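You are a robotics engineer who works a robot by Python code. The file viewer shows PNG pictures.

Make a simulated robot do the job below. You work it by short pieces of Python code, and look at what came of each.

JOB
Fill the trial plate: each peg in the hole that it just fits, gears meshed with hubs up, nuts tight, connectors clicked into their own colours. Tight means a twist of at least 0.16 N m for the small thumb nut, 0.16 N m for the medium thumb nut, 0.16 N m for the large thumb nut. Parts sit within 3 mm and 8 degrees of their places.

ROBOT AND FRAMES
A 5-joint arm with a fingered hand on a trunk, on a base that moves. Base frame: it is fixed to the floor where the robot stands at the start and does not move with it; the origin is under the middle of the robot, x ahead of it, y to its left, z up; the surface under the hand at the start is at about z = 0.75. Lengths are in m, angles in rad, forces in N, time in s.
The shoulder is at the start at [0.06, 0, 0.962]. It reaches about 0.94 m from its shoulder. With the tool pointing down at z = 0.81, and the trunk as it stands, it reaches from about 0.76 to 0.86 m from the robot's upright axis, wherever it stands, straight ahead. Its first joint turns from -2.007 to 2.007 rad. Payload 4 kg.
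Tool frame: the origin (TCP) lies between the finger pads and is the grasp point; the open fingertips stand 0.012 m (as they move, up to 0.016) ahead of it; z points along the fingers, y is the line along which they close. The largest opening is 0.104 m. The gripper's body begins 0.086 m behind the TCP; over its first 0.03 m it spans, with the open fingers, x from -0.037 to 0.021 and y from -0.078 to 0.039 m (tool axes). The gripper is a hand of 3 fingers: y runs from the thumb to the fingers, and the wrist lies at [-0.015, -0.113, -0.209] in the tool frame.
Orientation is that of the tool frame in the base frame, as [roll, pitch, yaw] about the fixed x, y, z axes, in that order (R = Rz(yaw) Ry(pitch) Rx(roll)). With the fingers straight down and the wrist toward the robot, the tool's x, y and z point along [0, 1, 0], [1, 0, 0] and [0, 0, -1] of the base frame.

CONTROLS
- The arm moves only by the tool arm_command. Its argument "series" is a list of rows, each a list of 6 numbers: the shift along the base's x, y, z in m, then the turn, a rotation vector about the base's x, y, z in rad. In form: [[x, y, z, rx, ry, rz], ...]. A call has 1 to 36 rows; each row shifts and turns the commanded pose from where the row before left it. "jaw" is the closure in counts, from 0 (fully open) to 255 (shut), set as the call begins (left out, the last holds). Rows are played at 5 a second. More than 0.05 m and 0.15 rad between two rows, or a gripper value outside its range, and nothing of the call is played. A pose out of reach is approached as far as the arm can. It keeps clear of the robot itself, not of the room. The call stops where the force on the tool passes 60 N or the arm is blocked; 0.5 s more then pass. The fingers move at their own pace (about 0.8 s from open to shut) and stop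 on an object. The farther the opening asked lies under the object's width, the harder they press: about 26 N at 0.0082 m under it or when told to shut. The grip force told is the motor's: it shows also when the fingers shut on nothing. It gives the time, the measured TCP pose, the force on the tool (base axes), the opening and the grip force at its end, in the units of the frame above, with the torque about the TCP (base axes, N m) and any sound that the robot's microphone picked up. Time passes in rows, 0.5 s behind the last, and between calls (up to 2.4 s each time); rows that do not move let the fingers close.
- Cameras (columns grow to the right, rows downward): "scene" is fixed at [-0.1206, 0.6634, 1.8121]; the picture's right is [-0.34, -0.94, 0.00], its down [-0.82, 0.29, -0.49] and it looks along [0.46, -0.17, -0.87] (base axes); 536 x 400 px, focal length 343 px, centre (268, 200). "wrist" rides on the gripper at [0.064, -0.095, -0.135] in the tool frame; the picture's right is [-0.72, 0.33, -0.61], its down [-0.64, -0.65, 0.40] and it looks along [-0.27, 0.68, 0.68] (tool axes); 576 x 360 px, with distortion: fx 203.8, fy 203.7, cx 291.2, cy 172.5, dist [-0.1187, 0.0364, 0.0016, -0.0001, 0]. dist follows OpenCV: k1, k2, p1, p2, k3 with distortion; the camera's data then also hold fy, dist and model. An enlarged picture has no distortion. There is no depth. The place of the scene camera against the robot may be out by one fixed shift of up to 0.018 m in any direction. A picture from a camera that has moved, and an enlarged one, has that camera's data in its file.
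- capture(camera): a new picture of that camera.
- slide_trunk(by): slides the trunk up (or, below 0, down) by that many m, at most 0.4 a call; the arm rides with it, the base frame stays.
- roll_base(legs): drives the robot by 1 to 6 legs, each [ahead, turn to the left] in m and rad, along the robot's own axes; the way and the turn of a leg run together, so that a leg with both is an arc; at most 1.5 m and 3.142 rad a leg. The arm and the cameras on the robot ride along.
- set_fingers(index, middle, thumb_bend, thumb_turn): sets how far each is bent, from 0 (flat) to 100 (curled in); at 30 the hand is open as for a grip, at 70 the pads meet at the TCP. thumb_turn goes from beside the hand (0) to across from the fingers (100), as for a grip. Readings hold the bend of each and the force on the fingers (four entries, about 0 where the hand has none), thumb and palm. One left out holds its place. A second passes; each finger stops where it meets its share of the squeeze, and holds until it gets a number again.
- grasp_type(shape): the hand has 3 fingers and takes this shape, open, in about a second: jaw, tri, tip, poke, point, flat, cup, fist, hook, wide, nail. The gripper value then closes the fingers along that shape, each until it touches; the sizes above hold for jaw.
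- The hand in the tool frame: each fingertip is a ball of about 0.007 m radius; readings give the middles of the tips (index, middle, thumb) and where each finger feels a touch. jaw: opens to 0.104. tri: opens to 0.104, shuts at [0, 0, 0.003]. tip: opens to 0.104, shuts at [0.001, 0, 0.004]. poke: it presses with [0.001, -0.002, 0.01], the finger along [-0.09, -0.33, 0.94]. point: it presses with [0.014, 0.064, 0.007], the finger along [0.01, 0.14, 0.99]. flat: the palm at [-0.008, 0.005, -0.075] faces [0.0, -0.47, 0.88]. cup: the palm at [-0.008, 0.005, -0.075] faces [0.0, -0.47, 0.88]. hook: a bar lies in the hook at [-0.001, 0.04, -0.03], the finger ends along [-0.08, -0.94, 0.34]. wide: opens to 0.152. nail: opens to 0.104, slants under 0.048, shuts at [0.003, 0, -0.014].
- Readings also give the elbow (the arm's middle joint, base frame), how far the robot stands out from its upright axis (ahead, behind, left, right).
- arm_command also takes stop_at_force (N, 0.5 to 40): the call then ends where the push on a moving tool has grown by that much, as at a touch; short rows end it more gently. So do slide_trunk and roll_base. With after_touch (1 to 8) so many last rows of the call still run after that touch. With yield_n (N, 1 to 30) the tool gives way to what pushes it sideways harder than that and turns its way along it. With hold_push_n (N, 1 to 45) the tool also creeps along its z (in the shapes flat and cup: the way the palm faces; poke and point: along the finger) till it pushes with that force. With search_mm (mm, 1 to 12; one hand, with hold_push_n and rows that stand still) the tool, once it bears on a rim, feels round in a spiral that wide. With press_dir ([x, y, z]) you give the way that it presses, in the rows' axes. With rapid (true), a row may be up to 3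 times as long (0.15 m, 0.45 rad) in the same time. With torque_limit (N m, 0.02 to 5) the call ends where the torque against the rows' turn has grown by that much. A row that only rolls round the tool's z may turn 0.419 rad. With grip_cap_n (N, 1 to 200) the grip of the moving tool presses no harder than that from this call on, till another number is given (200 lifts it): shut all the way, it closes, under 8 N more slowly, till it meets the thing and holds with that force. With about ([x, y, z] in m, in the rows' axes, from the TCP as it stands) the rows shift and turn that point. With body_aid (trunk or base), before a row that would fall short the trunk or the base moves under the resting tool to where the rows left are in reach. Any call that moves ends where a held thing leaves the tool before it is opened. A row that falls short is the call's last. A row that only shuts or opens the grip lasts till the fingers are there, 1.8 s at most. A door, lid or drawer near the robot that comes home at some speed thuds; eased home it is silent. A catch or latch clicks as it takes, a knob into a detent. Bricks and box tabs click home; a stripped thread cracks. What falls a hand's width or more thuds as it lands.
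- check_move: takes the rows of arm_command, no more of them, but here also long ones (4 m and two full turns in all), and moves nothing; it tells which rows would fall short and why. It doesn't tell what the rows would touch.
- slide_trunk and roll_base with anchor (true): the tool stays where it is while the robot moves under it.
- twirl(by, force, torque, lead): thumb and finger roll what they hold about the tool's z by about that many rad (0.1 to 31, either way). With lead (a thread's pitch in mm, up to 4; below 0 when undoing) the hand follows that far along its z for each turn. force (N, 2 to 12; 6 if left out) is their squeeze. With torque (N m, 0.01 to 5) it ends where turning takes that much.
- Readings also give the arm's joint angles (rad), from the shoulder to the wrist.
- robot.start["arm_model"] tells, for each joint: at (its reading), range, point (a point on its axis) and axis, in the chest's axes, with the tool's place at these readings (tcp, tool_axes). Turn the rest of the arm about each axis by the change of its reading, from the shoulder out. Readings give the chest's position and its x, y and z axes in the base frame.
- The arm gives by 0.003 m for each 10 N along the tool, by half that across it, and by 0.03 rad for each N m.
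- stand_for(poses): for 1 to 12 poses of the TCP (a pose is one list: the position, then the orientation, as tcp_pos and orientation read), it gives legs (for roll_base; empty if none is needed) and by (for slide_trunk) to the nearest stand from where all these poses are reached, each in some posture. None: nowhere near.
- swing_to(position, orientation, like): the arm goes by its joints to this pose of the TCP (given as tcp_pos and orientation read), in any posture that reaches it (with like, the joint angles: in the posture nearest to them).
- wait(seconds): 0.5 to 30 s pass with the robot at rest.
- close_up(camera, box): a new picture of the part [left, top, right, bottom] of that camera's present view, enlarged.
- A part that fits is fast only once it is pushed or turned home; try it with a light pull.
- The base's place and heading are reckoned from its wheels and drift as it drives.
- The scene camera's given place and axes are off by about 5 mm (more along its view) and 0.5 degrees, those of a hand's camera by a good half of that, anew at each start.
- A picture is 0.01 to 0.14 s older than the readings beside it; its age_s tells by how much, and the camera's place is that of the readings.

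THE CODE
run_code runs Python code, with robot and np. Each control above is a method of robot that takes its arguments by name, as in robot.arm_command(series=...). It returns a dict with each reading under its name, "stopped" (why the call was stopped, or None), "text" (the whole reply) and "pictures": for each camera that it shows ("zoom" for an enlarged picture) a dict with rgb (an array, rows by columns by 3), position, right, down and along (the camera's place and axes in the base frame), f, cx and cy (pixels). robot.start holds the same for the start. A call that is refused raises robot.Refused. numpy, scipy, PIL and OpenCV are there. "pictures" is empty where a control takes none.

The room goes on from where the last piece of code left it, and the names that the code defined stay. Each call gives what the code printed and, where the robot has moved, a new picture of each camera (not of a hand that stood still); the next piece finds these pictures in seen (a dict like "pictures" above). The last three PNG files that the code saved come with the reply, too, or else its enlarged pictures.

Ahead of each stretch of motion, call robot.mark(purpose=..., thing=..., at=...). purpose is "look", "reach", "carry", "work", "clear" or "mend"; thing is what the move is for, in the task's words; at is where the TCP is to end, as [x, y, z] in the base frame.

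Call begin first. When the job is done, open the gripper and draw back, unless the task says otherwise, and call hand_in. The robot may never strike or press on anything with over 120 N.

Request:
begin()

```text
The code runs in /workdir/runs/start0.
time: 0.0
tcp_pos: [0.5638, 0.0216, 1.0197]
orientation: [-3.141, -0.002, 1.575]
contact_force: [-0.3, -0.3, -0.2]
ft_torque: [-0.03, 0.01, 0.02]
gripper_width: 0.1036
grasp_force: 0.0
shape: jaw
bend: [30.0, 30.0, 30.0, 97.0]
finger forces: [0.1, 0.0, 0.0, 0.1, 0.1, 0.0]
fingertips: [[0.006, 0.0581, 0.0031], [-0.0113, 0.0593, 0.0041], [-0.0001, -0.0585, 0.0028]]
joint angles: [-0.012, 0.012, 0.0, 1.869, 0.0, 0.616, 0.01]
elbow: [0.1004, 0.0011, 1.3013]
trunk travel left (down, up): [-0.475, 0.515]
robot x, y, heading: [-0.0014, -0.0017, 0.003]
stands out: [0.64, 0.286, 0.326, 0.326]
chest position: [-0.0005, 0.0005, 0.9637]
chest axes: [[1.0, 0.0, 0.0], [0.0, 1.0, -0.0001], [0.0, 0.0001, 1.0]]
at 0 s; pictures: scene, wrist
```

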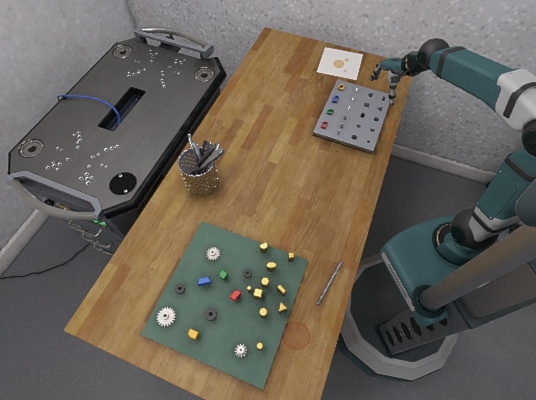

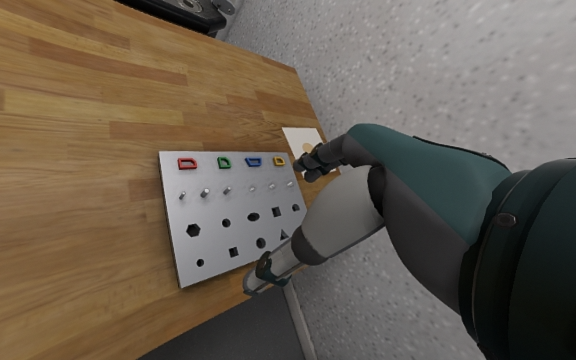

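```python
from PIL import Image
import cv2, json
print({k:(v if k not in('pictures','text') else '...') for k,v in robot.start.items()})
for k,p in robot.start['pictures'].items():
    print(k,{a:b for a,b in p.items() if a!='rgb'})
r=robot.close_up(camera='scene',box=[135,210,325,395])
print(r['text'])
Image.fromarray(r['pictures']['zoom']['rgb']).save('a.png')
print(r['pictures']['zoom']['rgb'].shape)
r2=robot.close_up(camera='scene',box=[305,70,405,160])
Image.fromarray(r2['pictures']['zoom']['rgb']).save('b.png')
r3=robot.close_up(camera='wrist',box=[150,130,330,300])
Image.fromarray(r3['pictures']['zoom']['rgb']).save('c.png')
print({a:b for a,b in r3['pictures']['zoom'].items() if a!='rgb'})
```

```text
{'stopped': None, 'text': '...', 'time': 0.0, 'tcp_pos': [0.5638, 0.0216, 1.0197], 'orientation': [-3.141, -0.002, 1.575], 'contact_force': [-0.3, -0.3, -0.2], 'ft_torque': [-0.03, 0.01, 0.02], 'gripper_width': 0.1036, 'grasp_force': 0.0, 'shape': 'jaw', 'bend': [30.0, 30.0, 30.0, 97.0], 'finger forces': [0.1, 0.0, 0.0, 0.1, 0.1, 0.0], 'fingertips': [[0.006, 0.0581, 0.0031], [-0.0113, 0.0593, 0.0041], [-0.0001, -0.0585, 0.0028]], 'joint angles': [-0.012, 0.012, 0.0, 1.869, 0.0, 0.616, 0.01], 'elbow': [0.1004, 0.0011, 1.3013], 'trunk travel left (down, up)': [-0.475, 0.515], 'robot x, y, heading': [-0.0014, -0.0017, 0.003], 'stands out': [0.64, 0.286, 0.326, 0.326], 'chest position': [-0.0005, 0.0005, 0.9637], 'chest axes': [[1.0, 0.0, 0.0], [0.0, 1.0, -0.0001], [0.0, 0.0001, 1.0]], 'pictures': '...', 'arm_model': {'at': [-0.01222, 0.01169, 0.0, 1.86837, 0.0, 0.61575, 0.00995], 'range': [[-1.95477, 1.95477], [-0.31416, 2.70526], [0.0, 0.0], [0.03491, 2.56563], [0.0, 0.0], [-2.00713, 2.00713], [-3.00197, 3.00197]], 'point': [[0.06, -0.0001, -0.0999], [0.06, -0.0001,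 0.0001], [0.0612, -0.0001, 0.1019], [0.1013, 0.0004, 0.339], [0.2208, 0.0018, 0.34], [0.4505, 0.0047, 0.2666], [0.4926, 0.0052, 0.2107]], 'axis': [[0.0, 0.0001, -1.0], [-0.0122, 0.9999, 0.0001], [0.0, 0.0, 0.0], [-0.0122, 0.9999, 0.0001], [0.0, 0.0, 0.0], [-0.0122, 0.9999, 0.0001], [0.6018, 0.0074, -0.7986]], 'slides': [False, False, False, False, False, False, False], 'tcp': [0.5638, 0.0215, 0.0575], 'tool_axes': [[-0.0043, 1.0, 0.006], [1.0, 0.0043, 0.0], [0.0, 0.006, -1.0]]}}
scene {'position': array([-0.1206,  0.6634,  1.8121]), 'right': array([-0.336 , -0.9419,  0.    ]), 'down': array([-0.8192,  0.2922, -0.4935]), 'along': array([ 0.4648, -0.1658, -0.8697]), 'f': 342.9, 'cx': 268.0, 'cy': 200.0, 'age_s': 0.131}
wrist {'position': array([0.4686, 0.0869, 1.1542]), 'right': array([ 0.3295, -0.7213,  0.6092]), 'down': array([-0.6497, -0.6413, -0.4081]), 'along': array([ 0.6851, -0.2614, -0.68  ]), 'f': 203.8, 'cx': 291.2, 'cy': 172.5, 'fy': 203.7, 'dist': array([-1.187e-01,  3.640e-02,  1.600e-03, -1.000e-04,  0.000e+00]), 'model': 'radial', 'age_s': 0.134}
2.16 times; it has an f, cx and cy of its own
(400, 536, 3)
{'position': array([0.4686, 0.0869, 1.1542]), 'right': array([ 0.3295, -0.7213,  0.6092]), 'down': array([-0.6497, -0.6413, -0.4081]), 'along': array([ 0.6851, -0.2614, -0.68  ]), 'f': 397.4, 'cx': 398.1, 'cy': 88.2, 'age_s': 0.134}
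at 0 s; pictures: a.png, b.png, c.png
```

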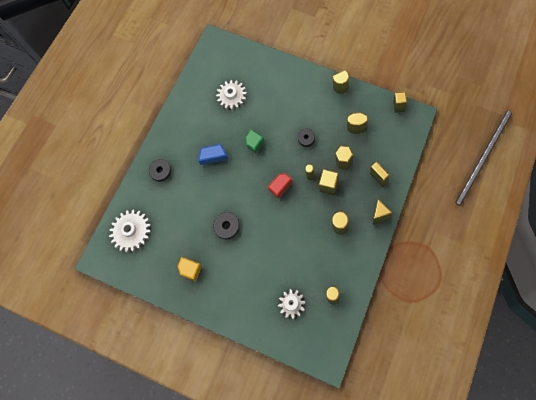

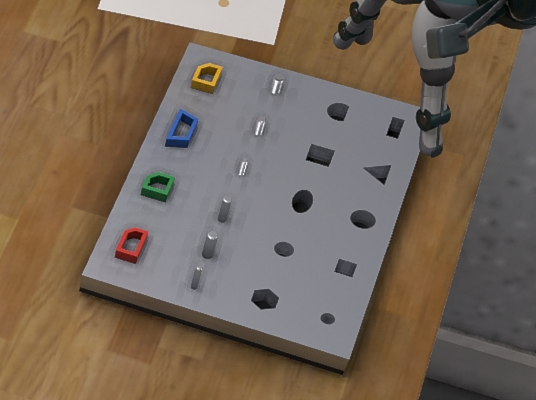

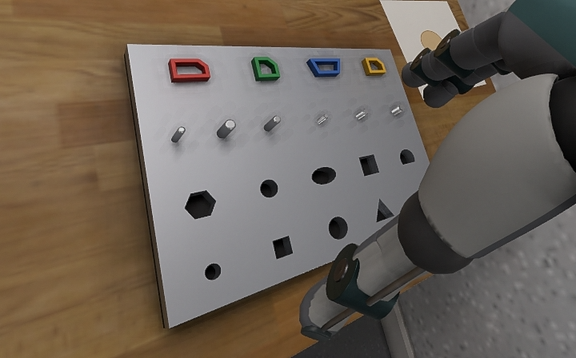

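```python
def zoom(cam,box,name=None,scale=1):
    r=robot.close_up(camera=cam,box=list(box))
    p=r['pictures']['zoom']
    if name:
        im=Image.fromarray(p['rgb'])
        if scale!=1: im=im.resize((int(im.width*scale),int(im.height*scale)),Image.LANCZOS)
        im.save(name)
    return p
zA=zoom('scene',[228,236,317,303],'a.png',2)
zB=zoom('scene',[222,290,311,357],'b.png',2)
zC=zoom('scene',[160,240,249,307],'c.png',2)
for z in (zA,zB,zC): print(z['f'],z['cx'],z['cy'])
```

```text
2047.4 241.1 -214.9
2047.4 277.0 -537.3
2047.4 647.1 -238.8
at 0 s; pictures: a.png, b.png, c.png
```

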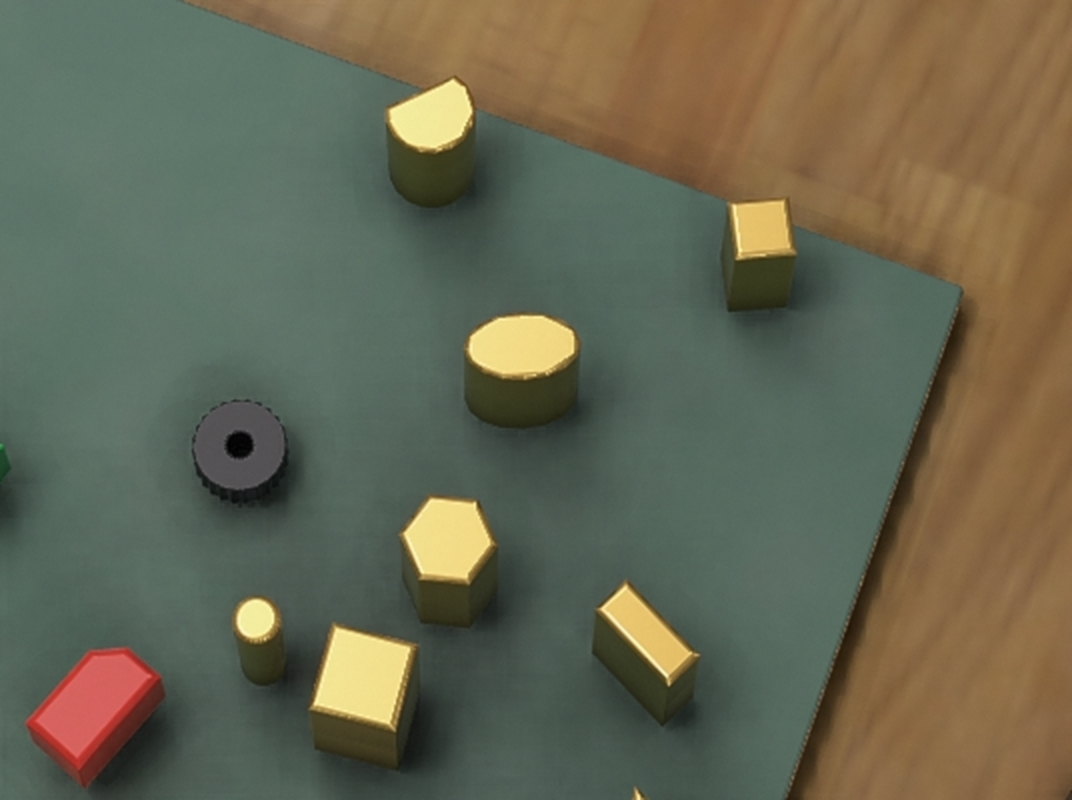

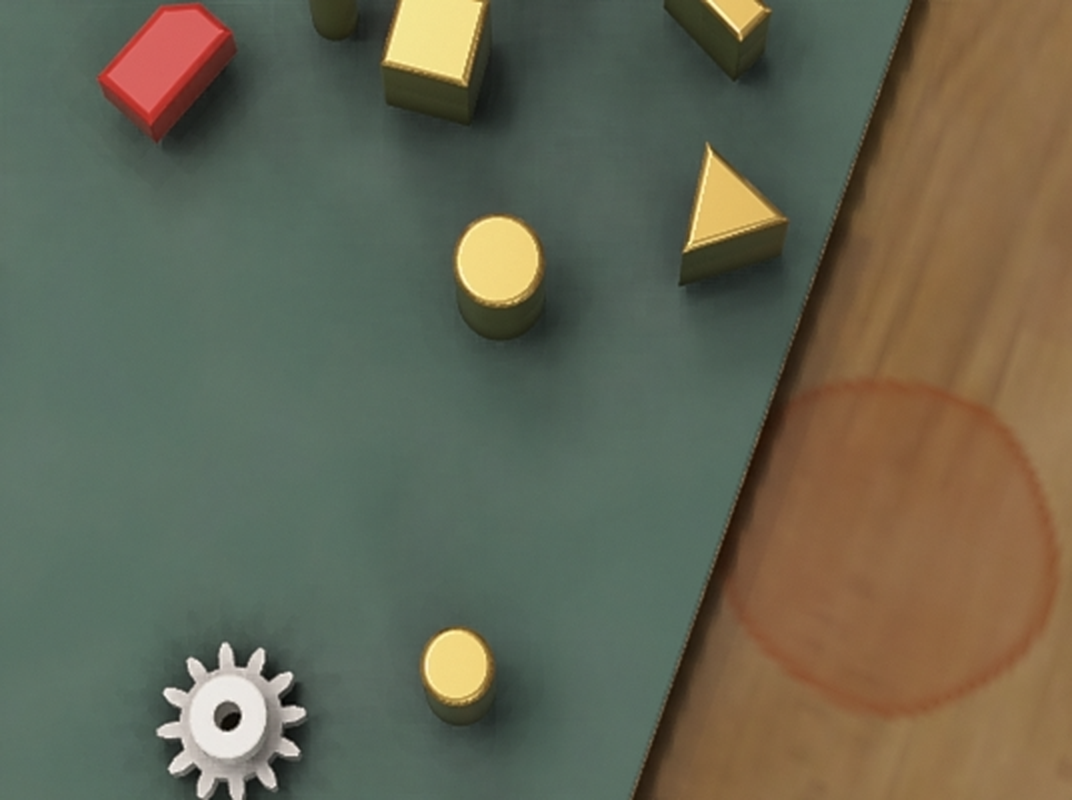

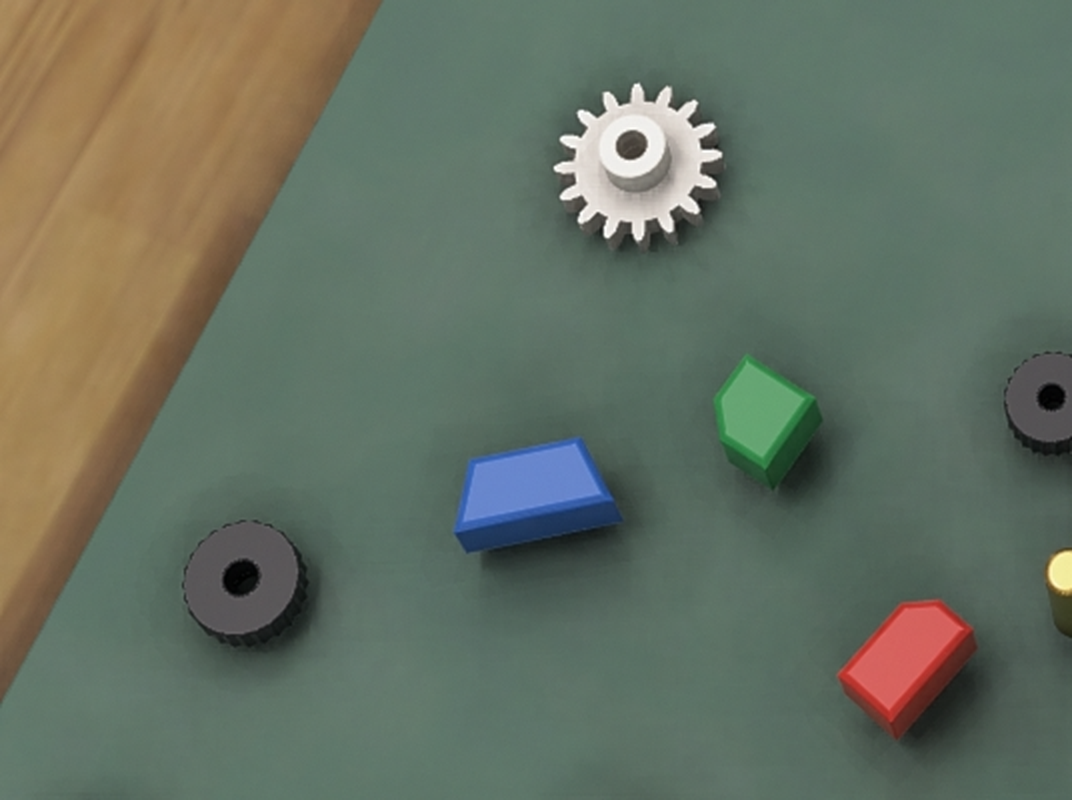

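```python
zD=zoom('scene',[145,292,234,359],'a.png',2)
zP1=zoom('scene',[308,76,397,143],'b.png',2)
zP2=zoom('scene',[305,95,394,162],'c.png',2)
zE=zoom('scene',[205,310,294,377])
for z in (zD,zP1,zP2,zE): print(z['f'],z['cx'],z['cy'])
```

```text
2047.4 736.7 -549.3
2047.4 -236.5 740.3
2047.4 -218.6 626.9
2047.4 378.4 -656.7
at 0 s; pictures: a.png, b.png, c.png
```

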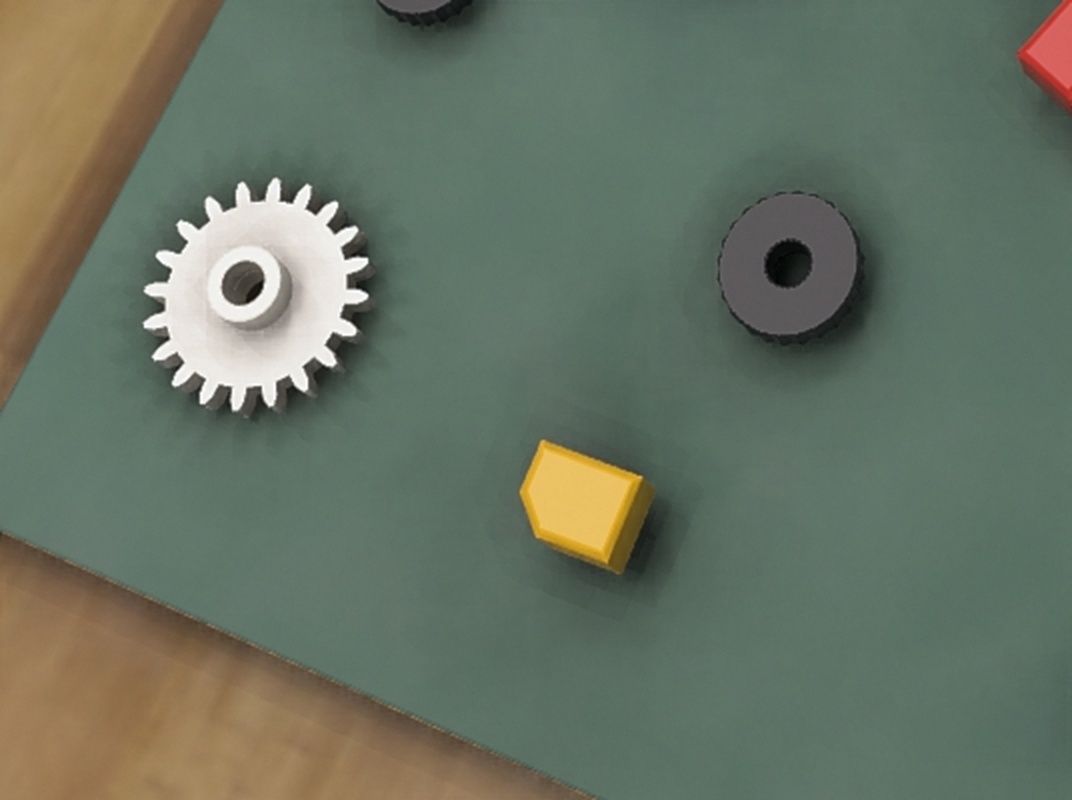

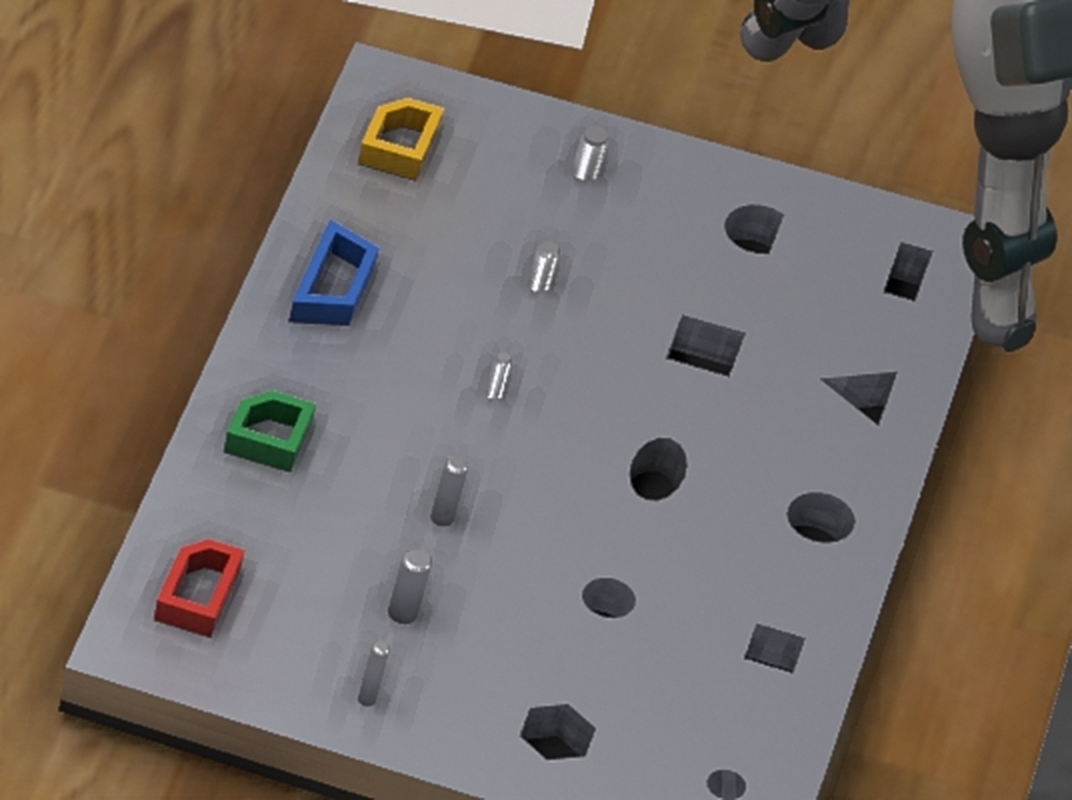

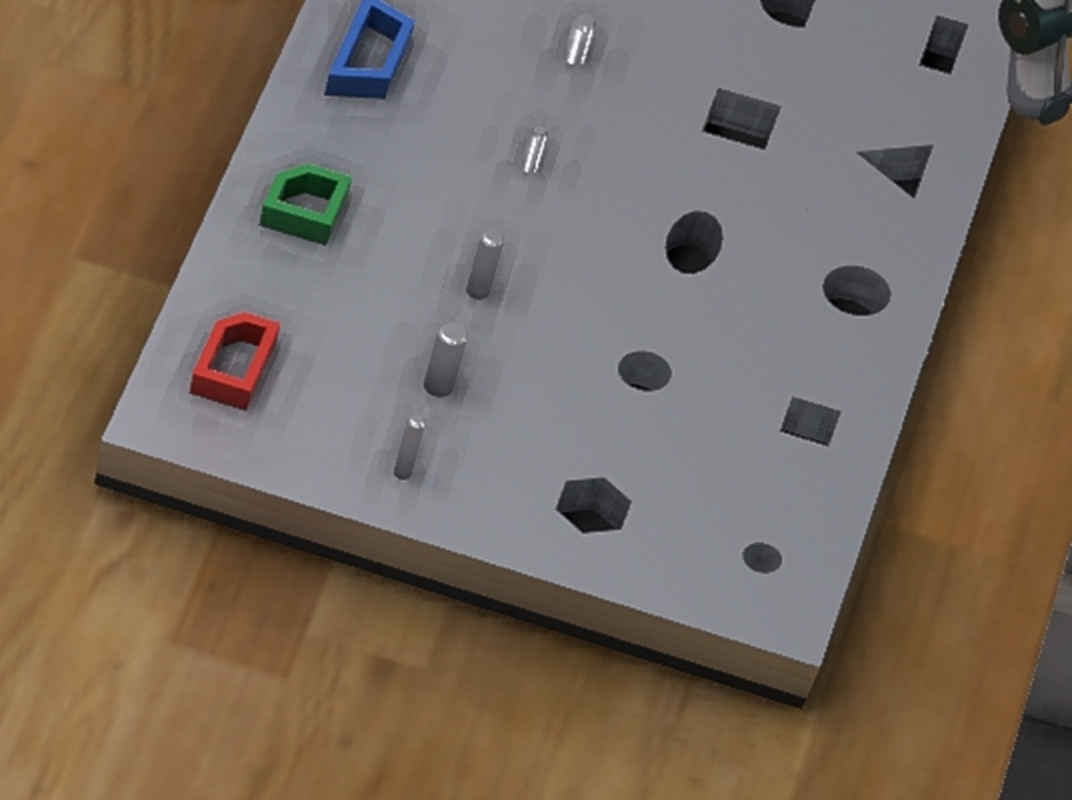

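```python
from scipy.spatial.transform import Rotation as Rot
from PIL import ImageDraw
def camR(p): return np.array([p['right'],p['down'],p['along']],float)
def proj(p,P):
    P=np.atleast_2d(np.asarray(P,float))
    c=(P-np.asarray(p['position']))@camR(p).T
    x=c[:,0]/c[:,2]; y=c[:,1]/c[:,2]
    if 'dist' in p and p['dist'] is not None:
        k1,k2,p1,p2,k3=p['dist']; r2=x*x+y*y; g=1+k1*r2+k2*r2*r2+k3*r2**3
        x,y=x*g+2*p1*x*y+p2*(r2+2*x*x), y*g+p1*(r2+2*y*y)+2*p2*x*y
    return np.stack([p['f']*x+p['cx'],p.get('fy',p['f'])*y+p['cy']],1)
def ray(p,uv):
    uv=np.atleast_2d(np.asarray(uv,float))
    if 'dist' in p and p['dist'] is not None:
        K=np.array([[p['f'],0,p['cx']],[0,p.get('fy',p['f']),p['cy']],[0,0,1]])
        n=cv2.undistortPointsIter(uv.reshape(-1,1,2),K,np.asarray(p['dist'],float),None,None,(cv2.TERM_CRITERIA_COUNT|cv2.TERM_CRITERIA_EPS,50,1e-10)).reshape(-1,2)
    else:
        n=(uv-[p['cx'],p['cy']])/p['f']
    d=np.c_[n,np.ones(len(n))]@camR(p)
    return d/np.linalg.norm(d,axis=1,keepdims=True)
def unproj(p,uv,z):
    d=ray(p,uv); o=np.asarray(p['position'])
    t=(z-o[2])/d[:,2]
    return o+d*t[:,None]
def tri(obs):
    A=np.zeros((3,3));b=np.zeros(3)
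    for p,uv in obs:
        d=ray(p,uv)[0];M=np.eye(3)-np.outer(d,d);A+=M;b+=M@np.asarray(p['position'])
    X=np.linalg.solve(A,b)
    return X,[float(np.linalg.norm(np.cross(ray(p,uv)[0],X-np.asarray(p['position'])))) for p,uv in obs]
S0=robot.start['pictures']['scene'];W0=robot.start['pictures']['wrist']
np.set_printoptions(precision=4,suppress=True,linewidth=150)
print('table',unproj(S0,[[266,28],[412,55],[65,329],[322,399]],0.75))
print('mat',unproj(S0,[[203,222],[308,259],[264,388],[143,334]],0.75))
print('plate',unproj(zP1,np.array([[356,43],[67,666]])/2,0.775),unproj(zP2,np.array([[103,438],[821,665]])/2,0.775))
print('plate w',unproj(W0,[[159,151],[180,287]],0.775))
print('cup',unproj(S0,[[201,180]],0.75))
for k in ('range','point','axis'): print(k,np.array(robot.start['arm_model'][k]))
```

```text
table [[ 1.3777  0.1395  0.75  ]
 [ 0.9561 -0.4371  0.75  ]
 [ 0.2372  1.1683  0.75  ]
 [-0.179   0.5306  0.75  ]]
mat [[ 0.4402  0.7005  0.75  ]
 [ 0.1961  0.4126  0.75  ]
 [-0.1024  0.6684  0.75  ]
 [ 0.1464  0.955   0.75  ]]
plate [[ 0.8985 -0.0202  0.775 ]
 [ 0.6637  0.1954  0.775 ]] [[0.6641 0.1952 0.775 ]
 [0.5018 0.0178 0.775 ]]
plate w [[0.6612 0.196  0.775 ]
 [0.4995 0.0201 0.775 ]]
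cup [[0.6097 0.6649 0.75  ]]
range [[-1.9548  1.9548]
 [-0.3142  2.7053]
 [ 0.      0.    ]
 [ 0.0349  2.5656]
 [ 0.      0.    ]
 [-2.0071  2.0071]
 [-3.002   3.002 ]]
point [[ 0.06   -0.0001 -0.0999]
 [ 0.06   -0.0001  0.0001]
 [ 0.0612 -0.0001  0.1019]
 [ 0.1013  0.0004  0.339 ]
 [ 0.2208  0.0018  0.34  ]
 [ 0.4505  0.0047  0.2666]
 [ 0.4926  0.0052  0.2107]]
axis [[ 0.      0.0001 -1.    ]
 [-0.0122  0.9999  0.0001]
 [ 0.      0.      0.    ]
 [-0.0122  0.9999  0.0001]
 [ 0.      0.      0.    ]
 [-0.0122  0.9999  0.0001]
 [ 0.6018  0.0074 -0.7986]]
at 0 s; pictures: none, as the robot has not moved
```

```python
z=zoom('scene',[300,180,536,400],'a.png',2)
z=zoom('scene',[330,0,536,200],'b.png',2)
Image.fromarray(S0['rgb']).resize((1340,1000),Image.LANCZOS).save('c.png')
```

```text
at 0 s; pictures: a.png, b.png, c.png
```

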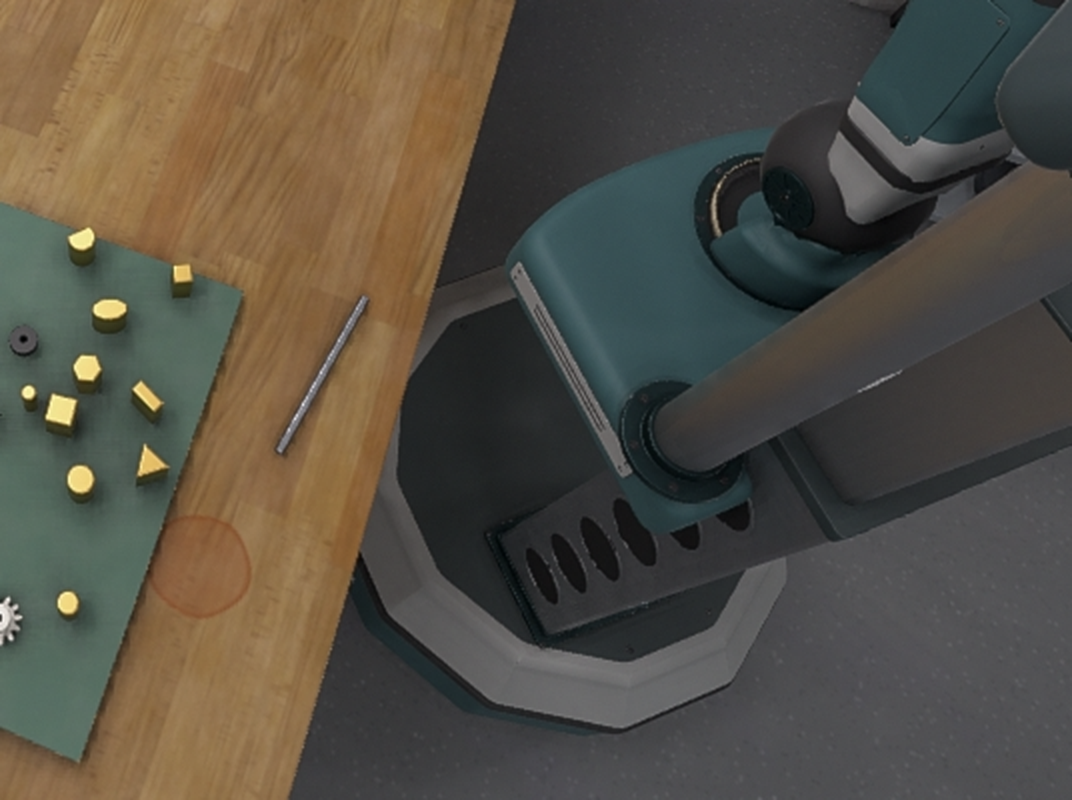

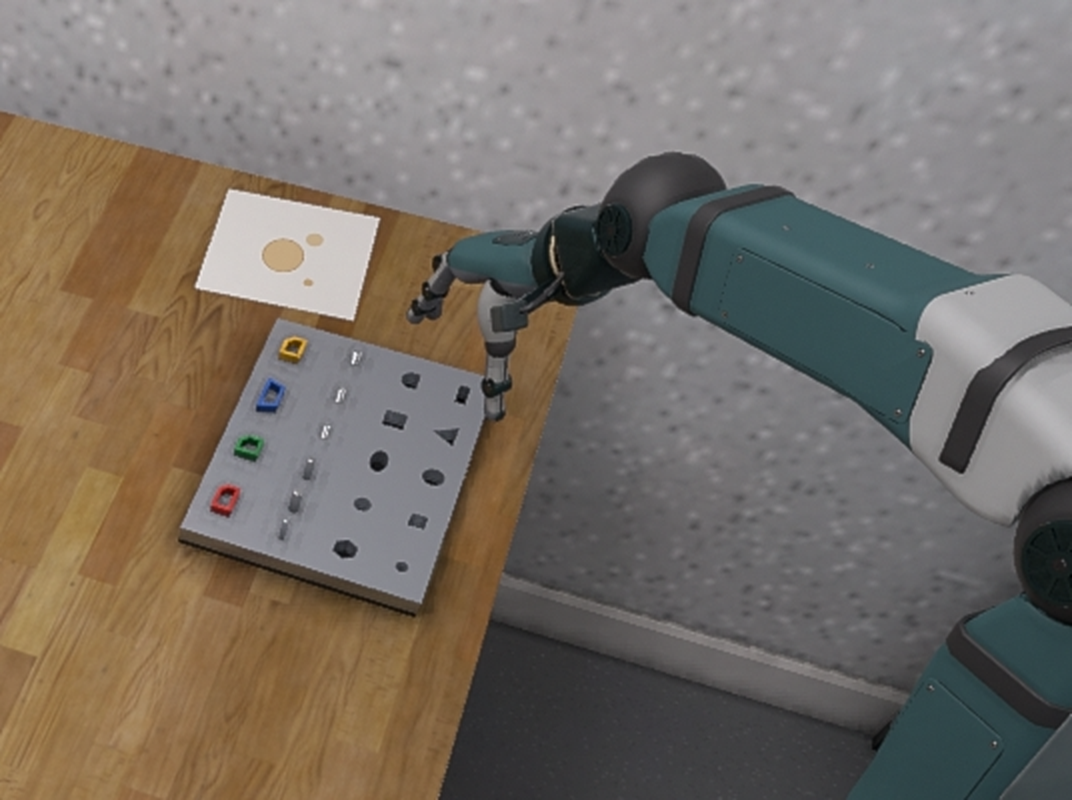

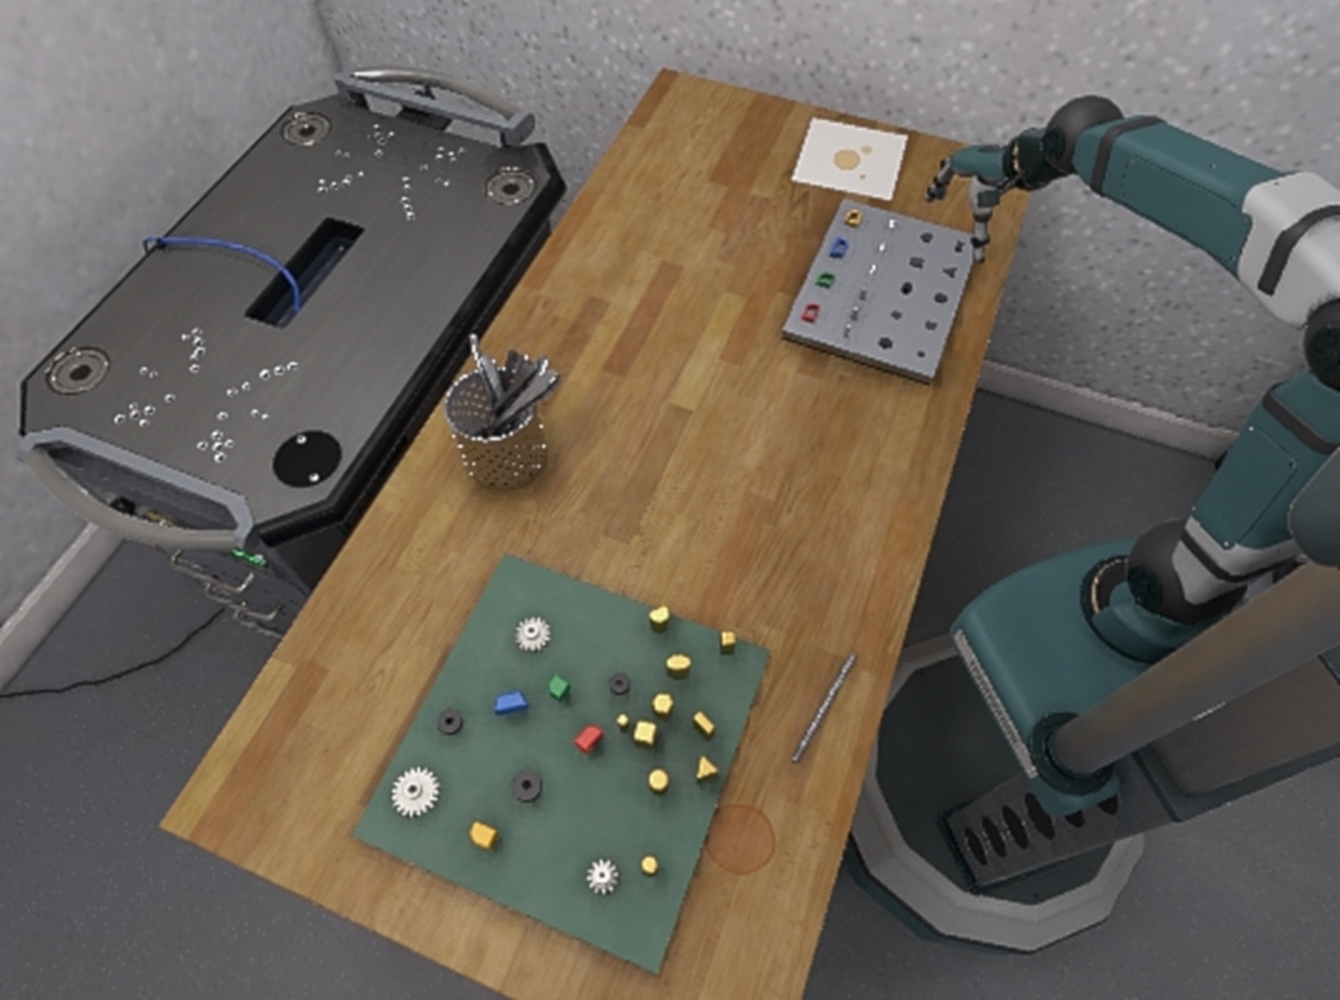

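```python
AZ=np.radians(47.5)
eD=np.array([np.cos(AZ),np.sin(AZ),0]);eS=np.array([np.sin(AZ),-np.cos(AZ),0])
def sd(P): P=np.atleast_2d(P); return np.c_[P@eS,P@eD,P[:,2]]
c=lambda *a: np.array(a,float).reshape(-1,2)/2.5
print('front edge',sd(unproj(S0,c(1030,200,982,365,897,655,852,830,803,995),0.75)))
print('left end',sd(unproj(S0,c(161,826,515,998),0.75)))
print('back',sd(unproj(S0,c(665,68,161,826),0.75)))
print('wall',sd(unproj(S0,c(980,390,1215,467),0.0)))
print('backwall',sd(unproj(S0,c(0,690,120,540),0.0)))
for zz in (0.8,0.85,0.9): print('carriage',zz,unproj(S0,c(952,630,1035,780,1055,815,1010,570,1080,547),zz))
print('base',unproj(S0,c(1030,950,1095,920,1140,850,940,930,865,830),0.25))
print('cup',sd(unproj(S0,c(505,470),0.75)))
AM=robot.start['arm_model']
JI=[0,1,3,5,6]
q_at=np.array(AM['at']);PT=np.array(AM['point']);AX=np.array(AM['axis']);RNG=np.array(AM['range'])
T_R0=np.array(AM['tool_axes']).T;T_p0=np.array(AM['tcp'])
def fk(q):
    R=np.eye(3);t=np.zeros(3)
    for j in JI:
        a=AX[j]/np.linalg.norm(AX[j]);Rj=Rot.from_rotvec(a*(q[j]-q_at[j])).as_matrix()
        tj=PT[j]-Rj@PT[j]
        t=t+R@tj;R=R@Rj
    return R@T_p0+t,R@T_R0
print(fk(np.array(robot.start['joint angles'])))
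print(Rot.from_euler('xyz',robot.start['orientation']).as_matrix())
print('roll axis in tool',T_R0.T@AX[6],'wrist in tool',T_R0.T@(PT[5]-T_p0),T_R0.T@(PT[6]-T_p0))
print('L',np.linalg.norm(PT[3]-PT[1]),np.linalg.norm(PT[5]-PT[3]))
```

```text
front edge [[ 0.8318  0.2905  0.75  ]
 [ 0.4316  0.2865  0.75  ]
 [-0.08    0.2821  0.75  ]
 [-0.3079  0.2734  0.75  ]
 [-0.489   0.273   0.75  ]]
left end [[-0.6183  1.0207  0.75  ]
 [-0.6116  0.5564  0.75  ]]
back [[ 0.9274  1.0361  0.75  ]
 [-0.6183  1.0207  0.75  ]]
wall [[ 1.0316  0.1873  0.    ]
 [ 1.0234 -0.404   0.    ]]
backwall [[-0.5864  1.9568  0.    ]
 [-0.1961  1.9649  0.    ]]
carriage 0.8 [[ 0.1259  0.2012  0.8   ]
 [-0.0674  0.2006  0.8   ]
 [-0.1082  0.1998  0.8   ]
 [ 0.1737  0.09    0.8   ]
 [ 0.1719 -0.0141  0.8   ]]
carriage 0.85 [[ 0.1137  0.224   0.85  ]
 [-0.07    0.2235  0.85  ]
 [-0.1088  0.2227  0.85  ]
 [ 0.1592  0.1184  0.85  ]
 [ 0.1575  0.0194  0.85  ]]
carriage 0.9 [[ 0.1015  0.2469  0.9   ]
 [-0.0727  0.2463  0.9   ]
 [-0.1094  0.2456  0.9   ]
 [ 0.1447  0.1467  0.9   ]
 [ 0.143   0.0529  0.9   ]]
base [[-0.2677  0.0988  0.25  ]
 [-0.2656 -0.0247  0.25  ]
 [-0.1992 -0.1575  0.25  ]
 [-0.1932  0.2217  0.25  ]
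 [-0.013   0.269   0.25  ]]
cup [[-0.0288  0.8823  0.75  ]]
(array([0.5636, 0.0214, 0.057 ]), array([[-0.004 ,  1.    , -0.0012],
       [ 1.    ,  0.004 ,  0.006 ],
       [ 0.006 , -0.0012, -1.    ]]))
[[-0.0042  1.     -0.0006]
 [ 1.      0.0042  0.002 ]
 [ 0.002  -0.0006 -1.    ]]
roll axis in tool [0.     0.6018 0.7986] wrist in tool [-0.0151 -0.1134 -0.2092] [-0.0151 -0.0713 -0.1533]
L 0.34140760096986716 0.3566523377184005
at 0 s; pictures: none, as the robot has not moved
```

```python
def height(p,top,bot,zb):
    B=unproj(p,bot,zb)[0]; d=ray(p,top)[0];o=np.asarray(p['position'])
    t=((B-o)[:2]@d[:2])/(d[:2]@d[:2]); X=o+t*d
    return X[2]-zb, np.linalg.norm((X-B)[:2])
h2=lambda *a: (np.array(a,float)+0.5)/2-0.5
print('sq small',height(zA,h2(731,258),h2(729,310),0.752))
print('sq big',height(zA,h2(399,729),h2(399,768),0.752))
print('rect',height(zA,h2(668,686),h2(664,723),0.752))
print('hex',height(zA,h2(471,583),h2(470,626),0.752))
print('tri',height(zB,h2(682,254),h2(680,285),0.752))
print('blue',height(zC,h2(455,532),h2(467,552),0.752))
print('green',height(zC,h2(766,462),h2(774,489),0.752))
print('plate',height(zP2,h2(103,438),h2(96,483),0.75),height(zP2,h2(821,665),h2(803,708),0.75))
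def topview(p,c,z,half,res,az=AZ):
    # up in the picture = azimuth az
    u=np.array([np.cos(az),np.sin(az),0]);r=np.array([np.sin(az),-np.cos(az),0])
    hx,hy=(half,half) if np.isscalar(half) else half
    nx=int(round(2*hx/res));ny=int(round(2*hy/res))
    X,Y=np.meshgrid((np.arange(nx)-nx/2+0.5)*res,(ny/2-0.5-np.arange(ny))*res)
    P=np.array([c[0],c[1],z])+X[...,None]*r+Y[...,None]*u
    uv=proj(p,P.reshape(-1,3)).reshape(ny,nx,2).astype(np.float32)
    return cv2.remap(p['rgb'],uv[...,0],uv[...,1],cv2.INTER_CUBIC)
def mosaic(ps,c,z,half,res,az=AZ):
    out=None
    for p in ps:
        im=topview(p,c,z,half,res,az)
        q=dict(p);q['rgb']=np.full_like(p['rgb'],255);m=topview(q,c,z,half,res,az)[...,0]>=255
        m=cv2.erode(m.astype(np.uint8),np.ones((5,5)))>0
        if out is None: out=im.copy()
        out[m]=im[m]
    return out
zP3=zoom('scene',[325,75,414,142])
im=mosaic([S0,zP3,zP1,zP2],(0.70,0.0),0.775,(0.18,0.14),0.0003);Image.fromarray(im).save('a.png')
im=mosaic([S0,zE,zD,zC,zB,zA],(0.17,0.68),0.78,(0.21,0.21),0.00035);Image.fromarray(im).save('b.png')
```

```text
sq small (np.float64(0.03966455363291499), np.float64(0.0015676470288136025))
sq big (np.float64(0.039997412262576804), np.float64(0.0007126105939703044))
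rect (np.float64(0.03672433040529621), np.float64(0.00042385750858632933))
hex (np.float64(0.04008674817557645), np.float64(0.0003589971653270407))
tri (np.float64(0.03638618430409557), np.float64(0.000488901700615377))
blue (np.float64(0.018321407357191788), np.float64(0.00016333110406485245))
green (np.float64(0.023360539183880702), np.float64(0.0005556806634880781))
plate (np.float64(0.022478320734352186), np.float64(0.00024113178317178993)) (np.float64(0.022331782515867094), np.float64(0.00016426632215441292))
at 0 s; pictures: a.png, b.png
```

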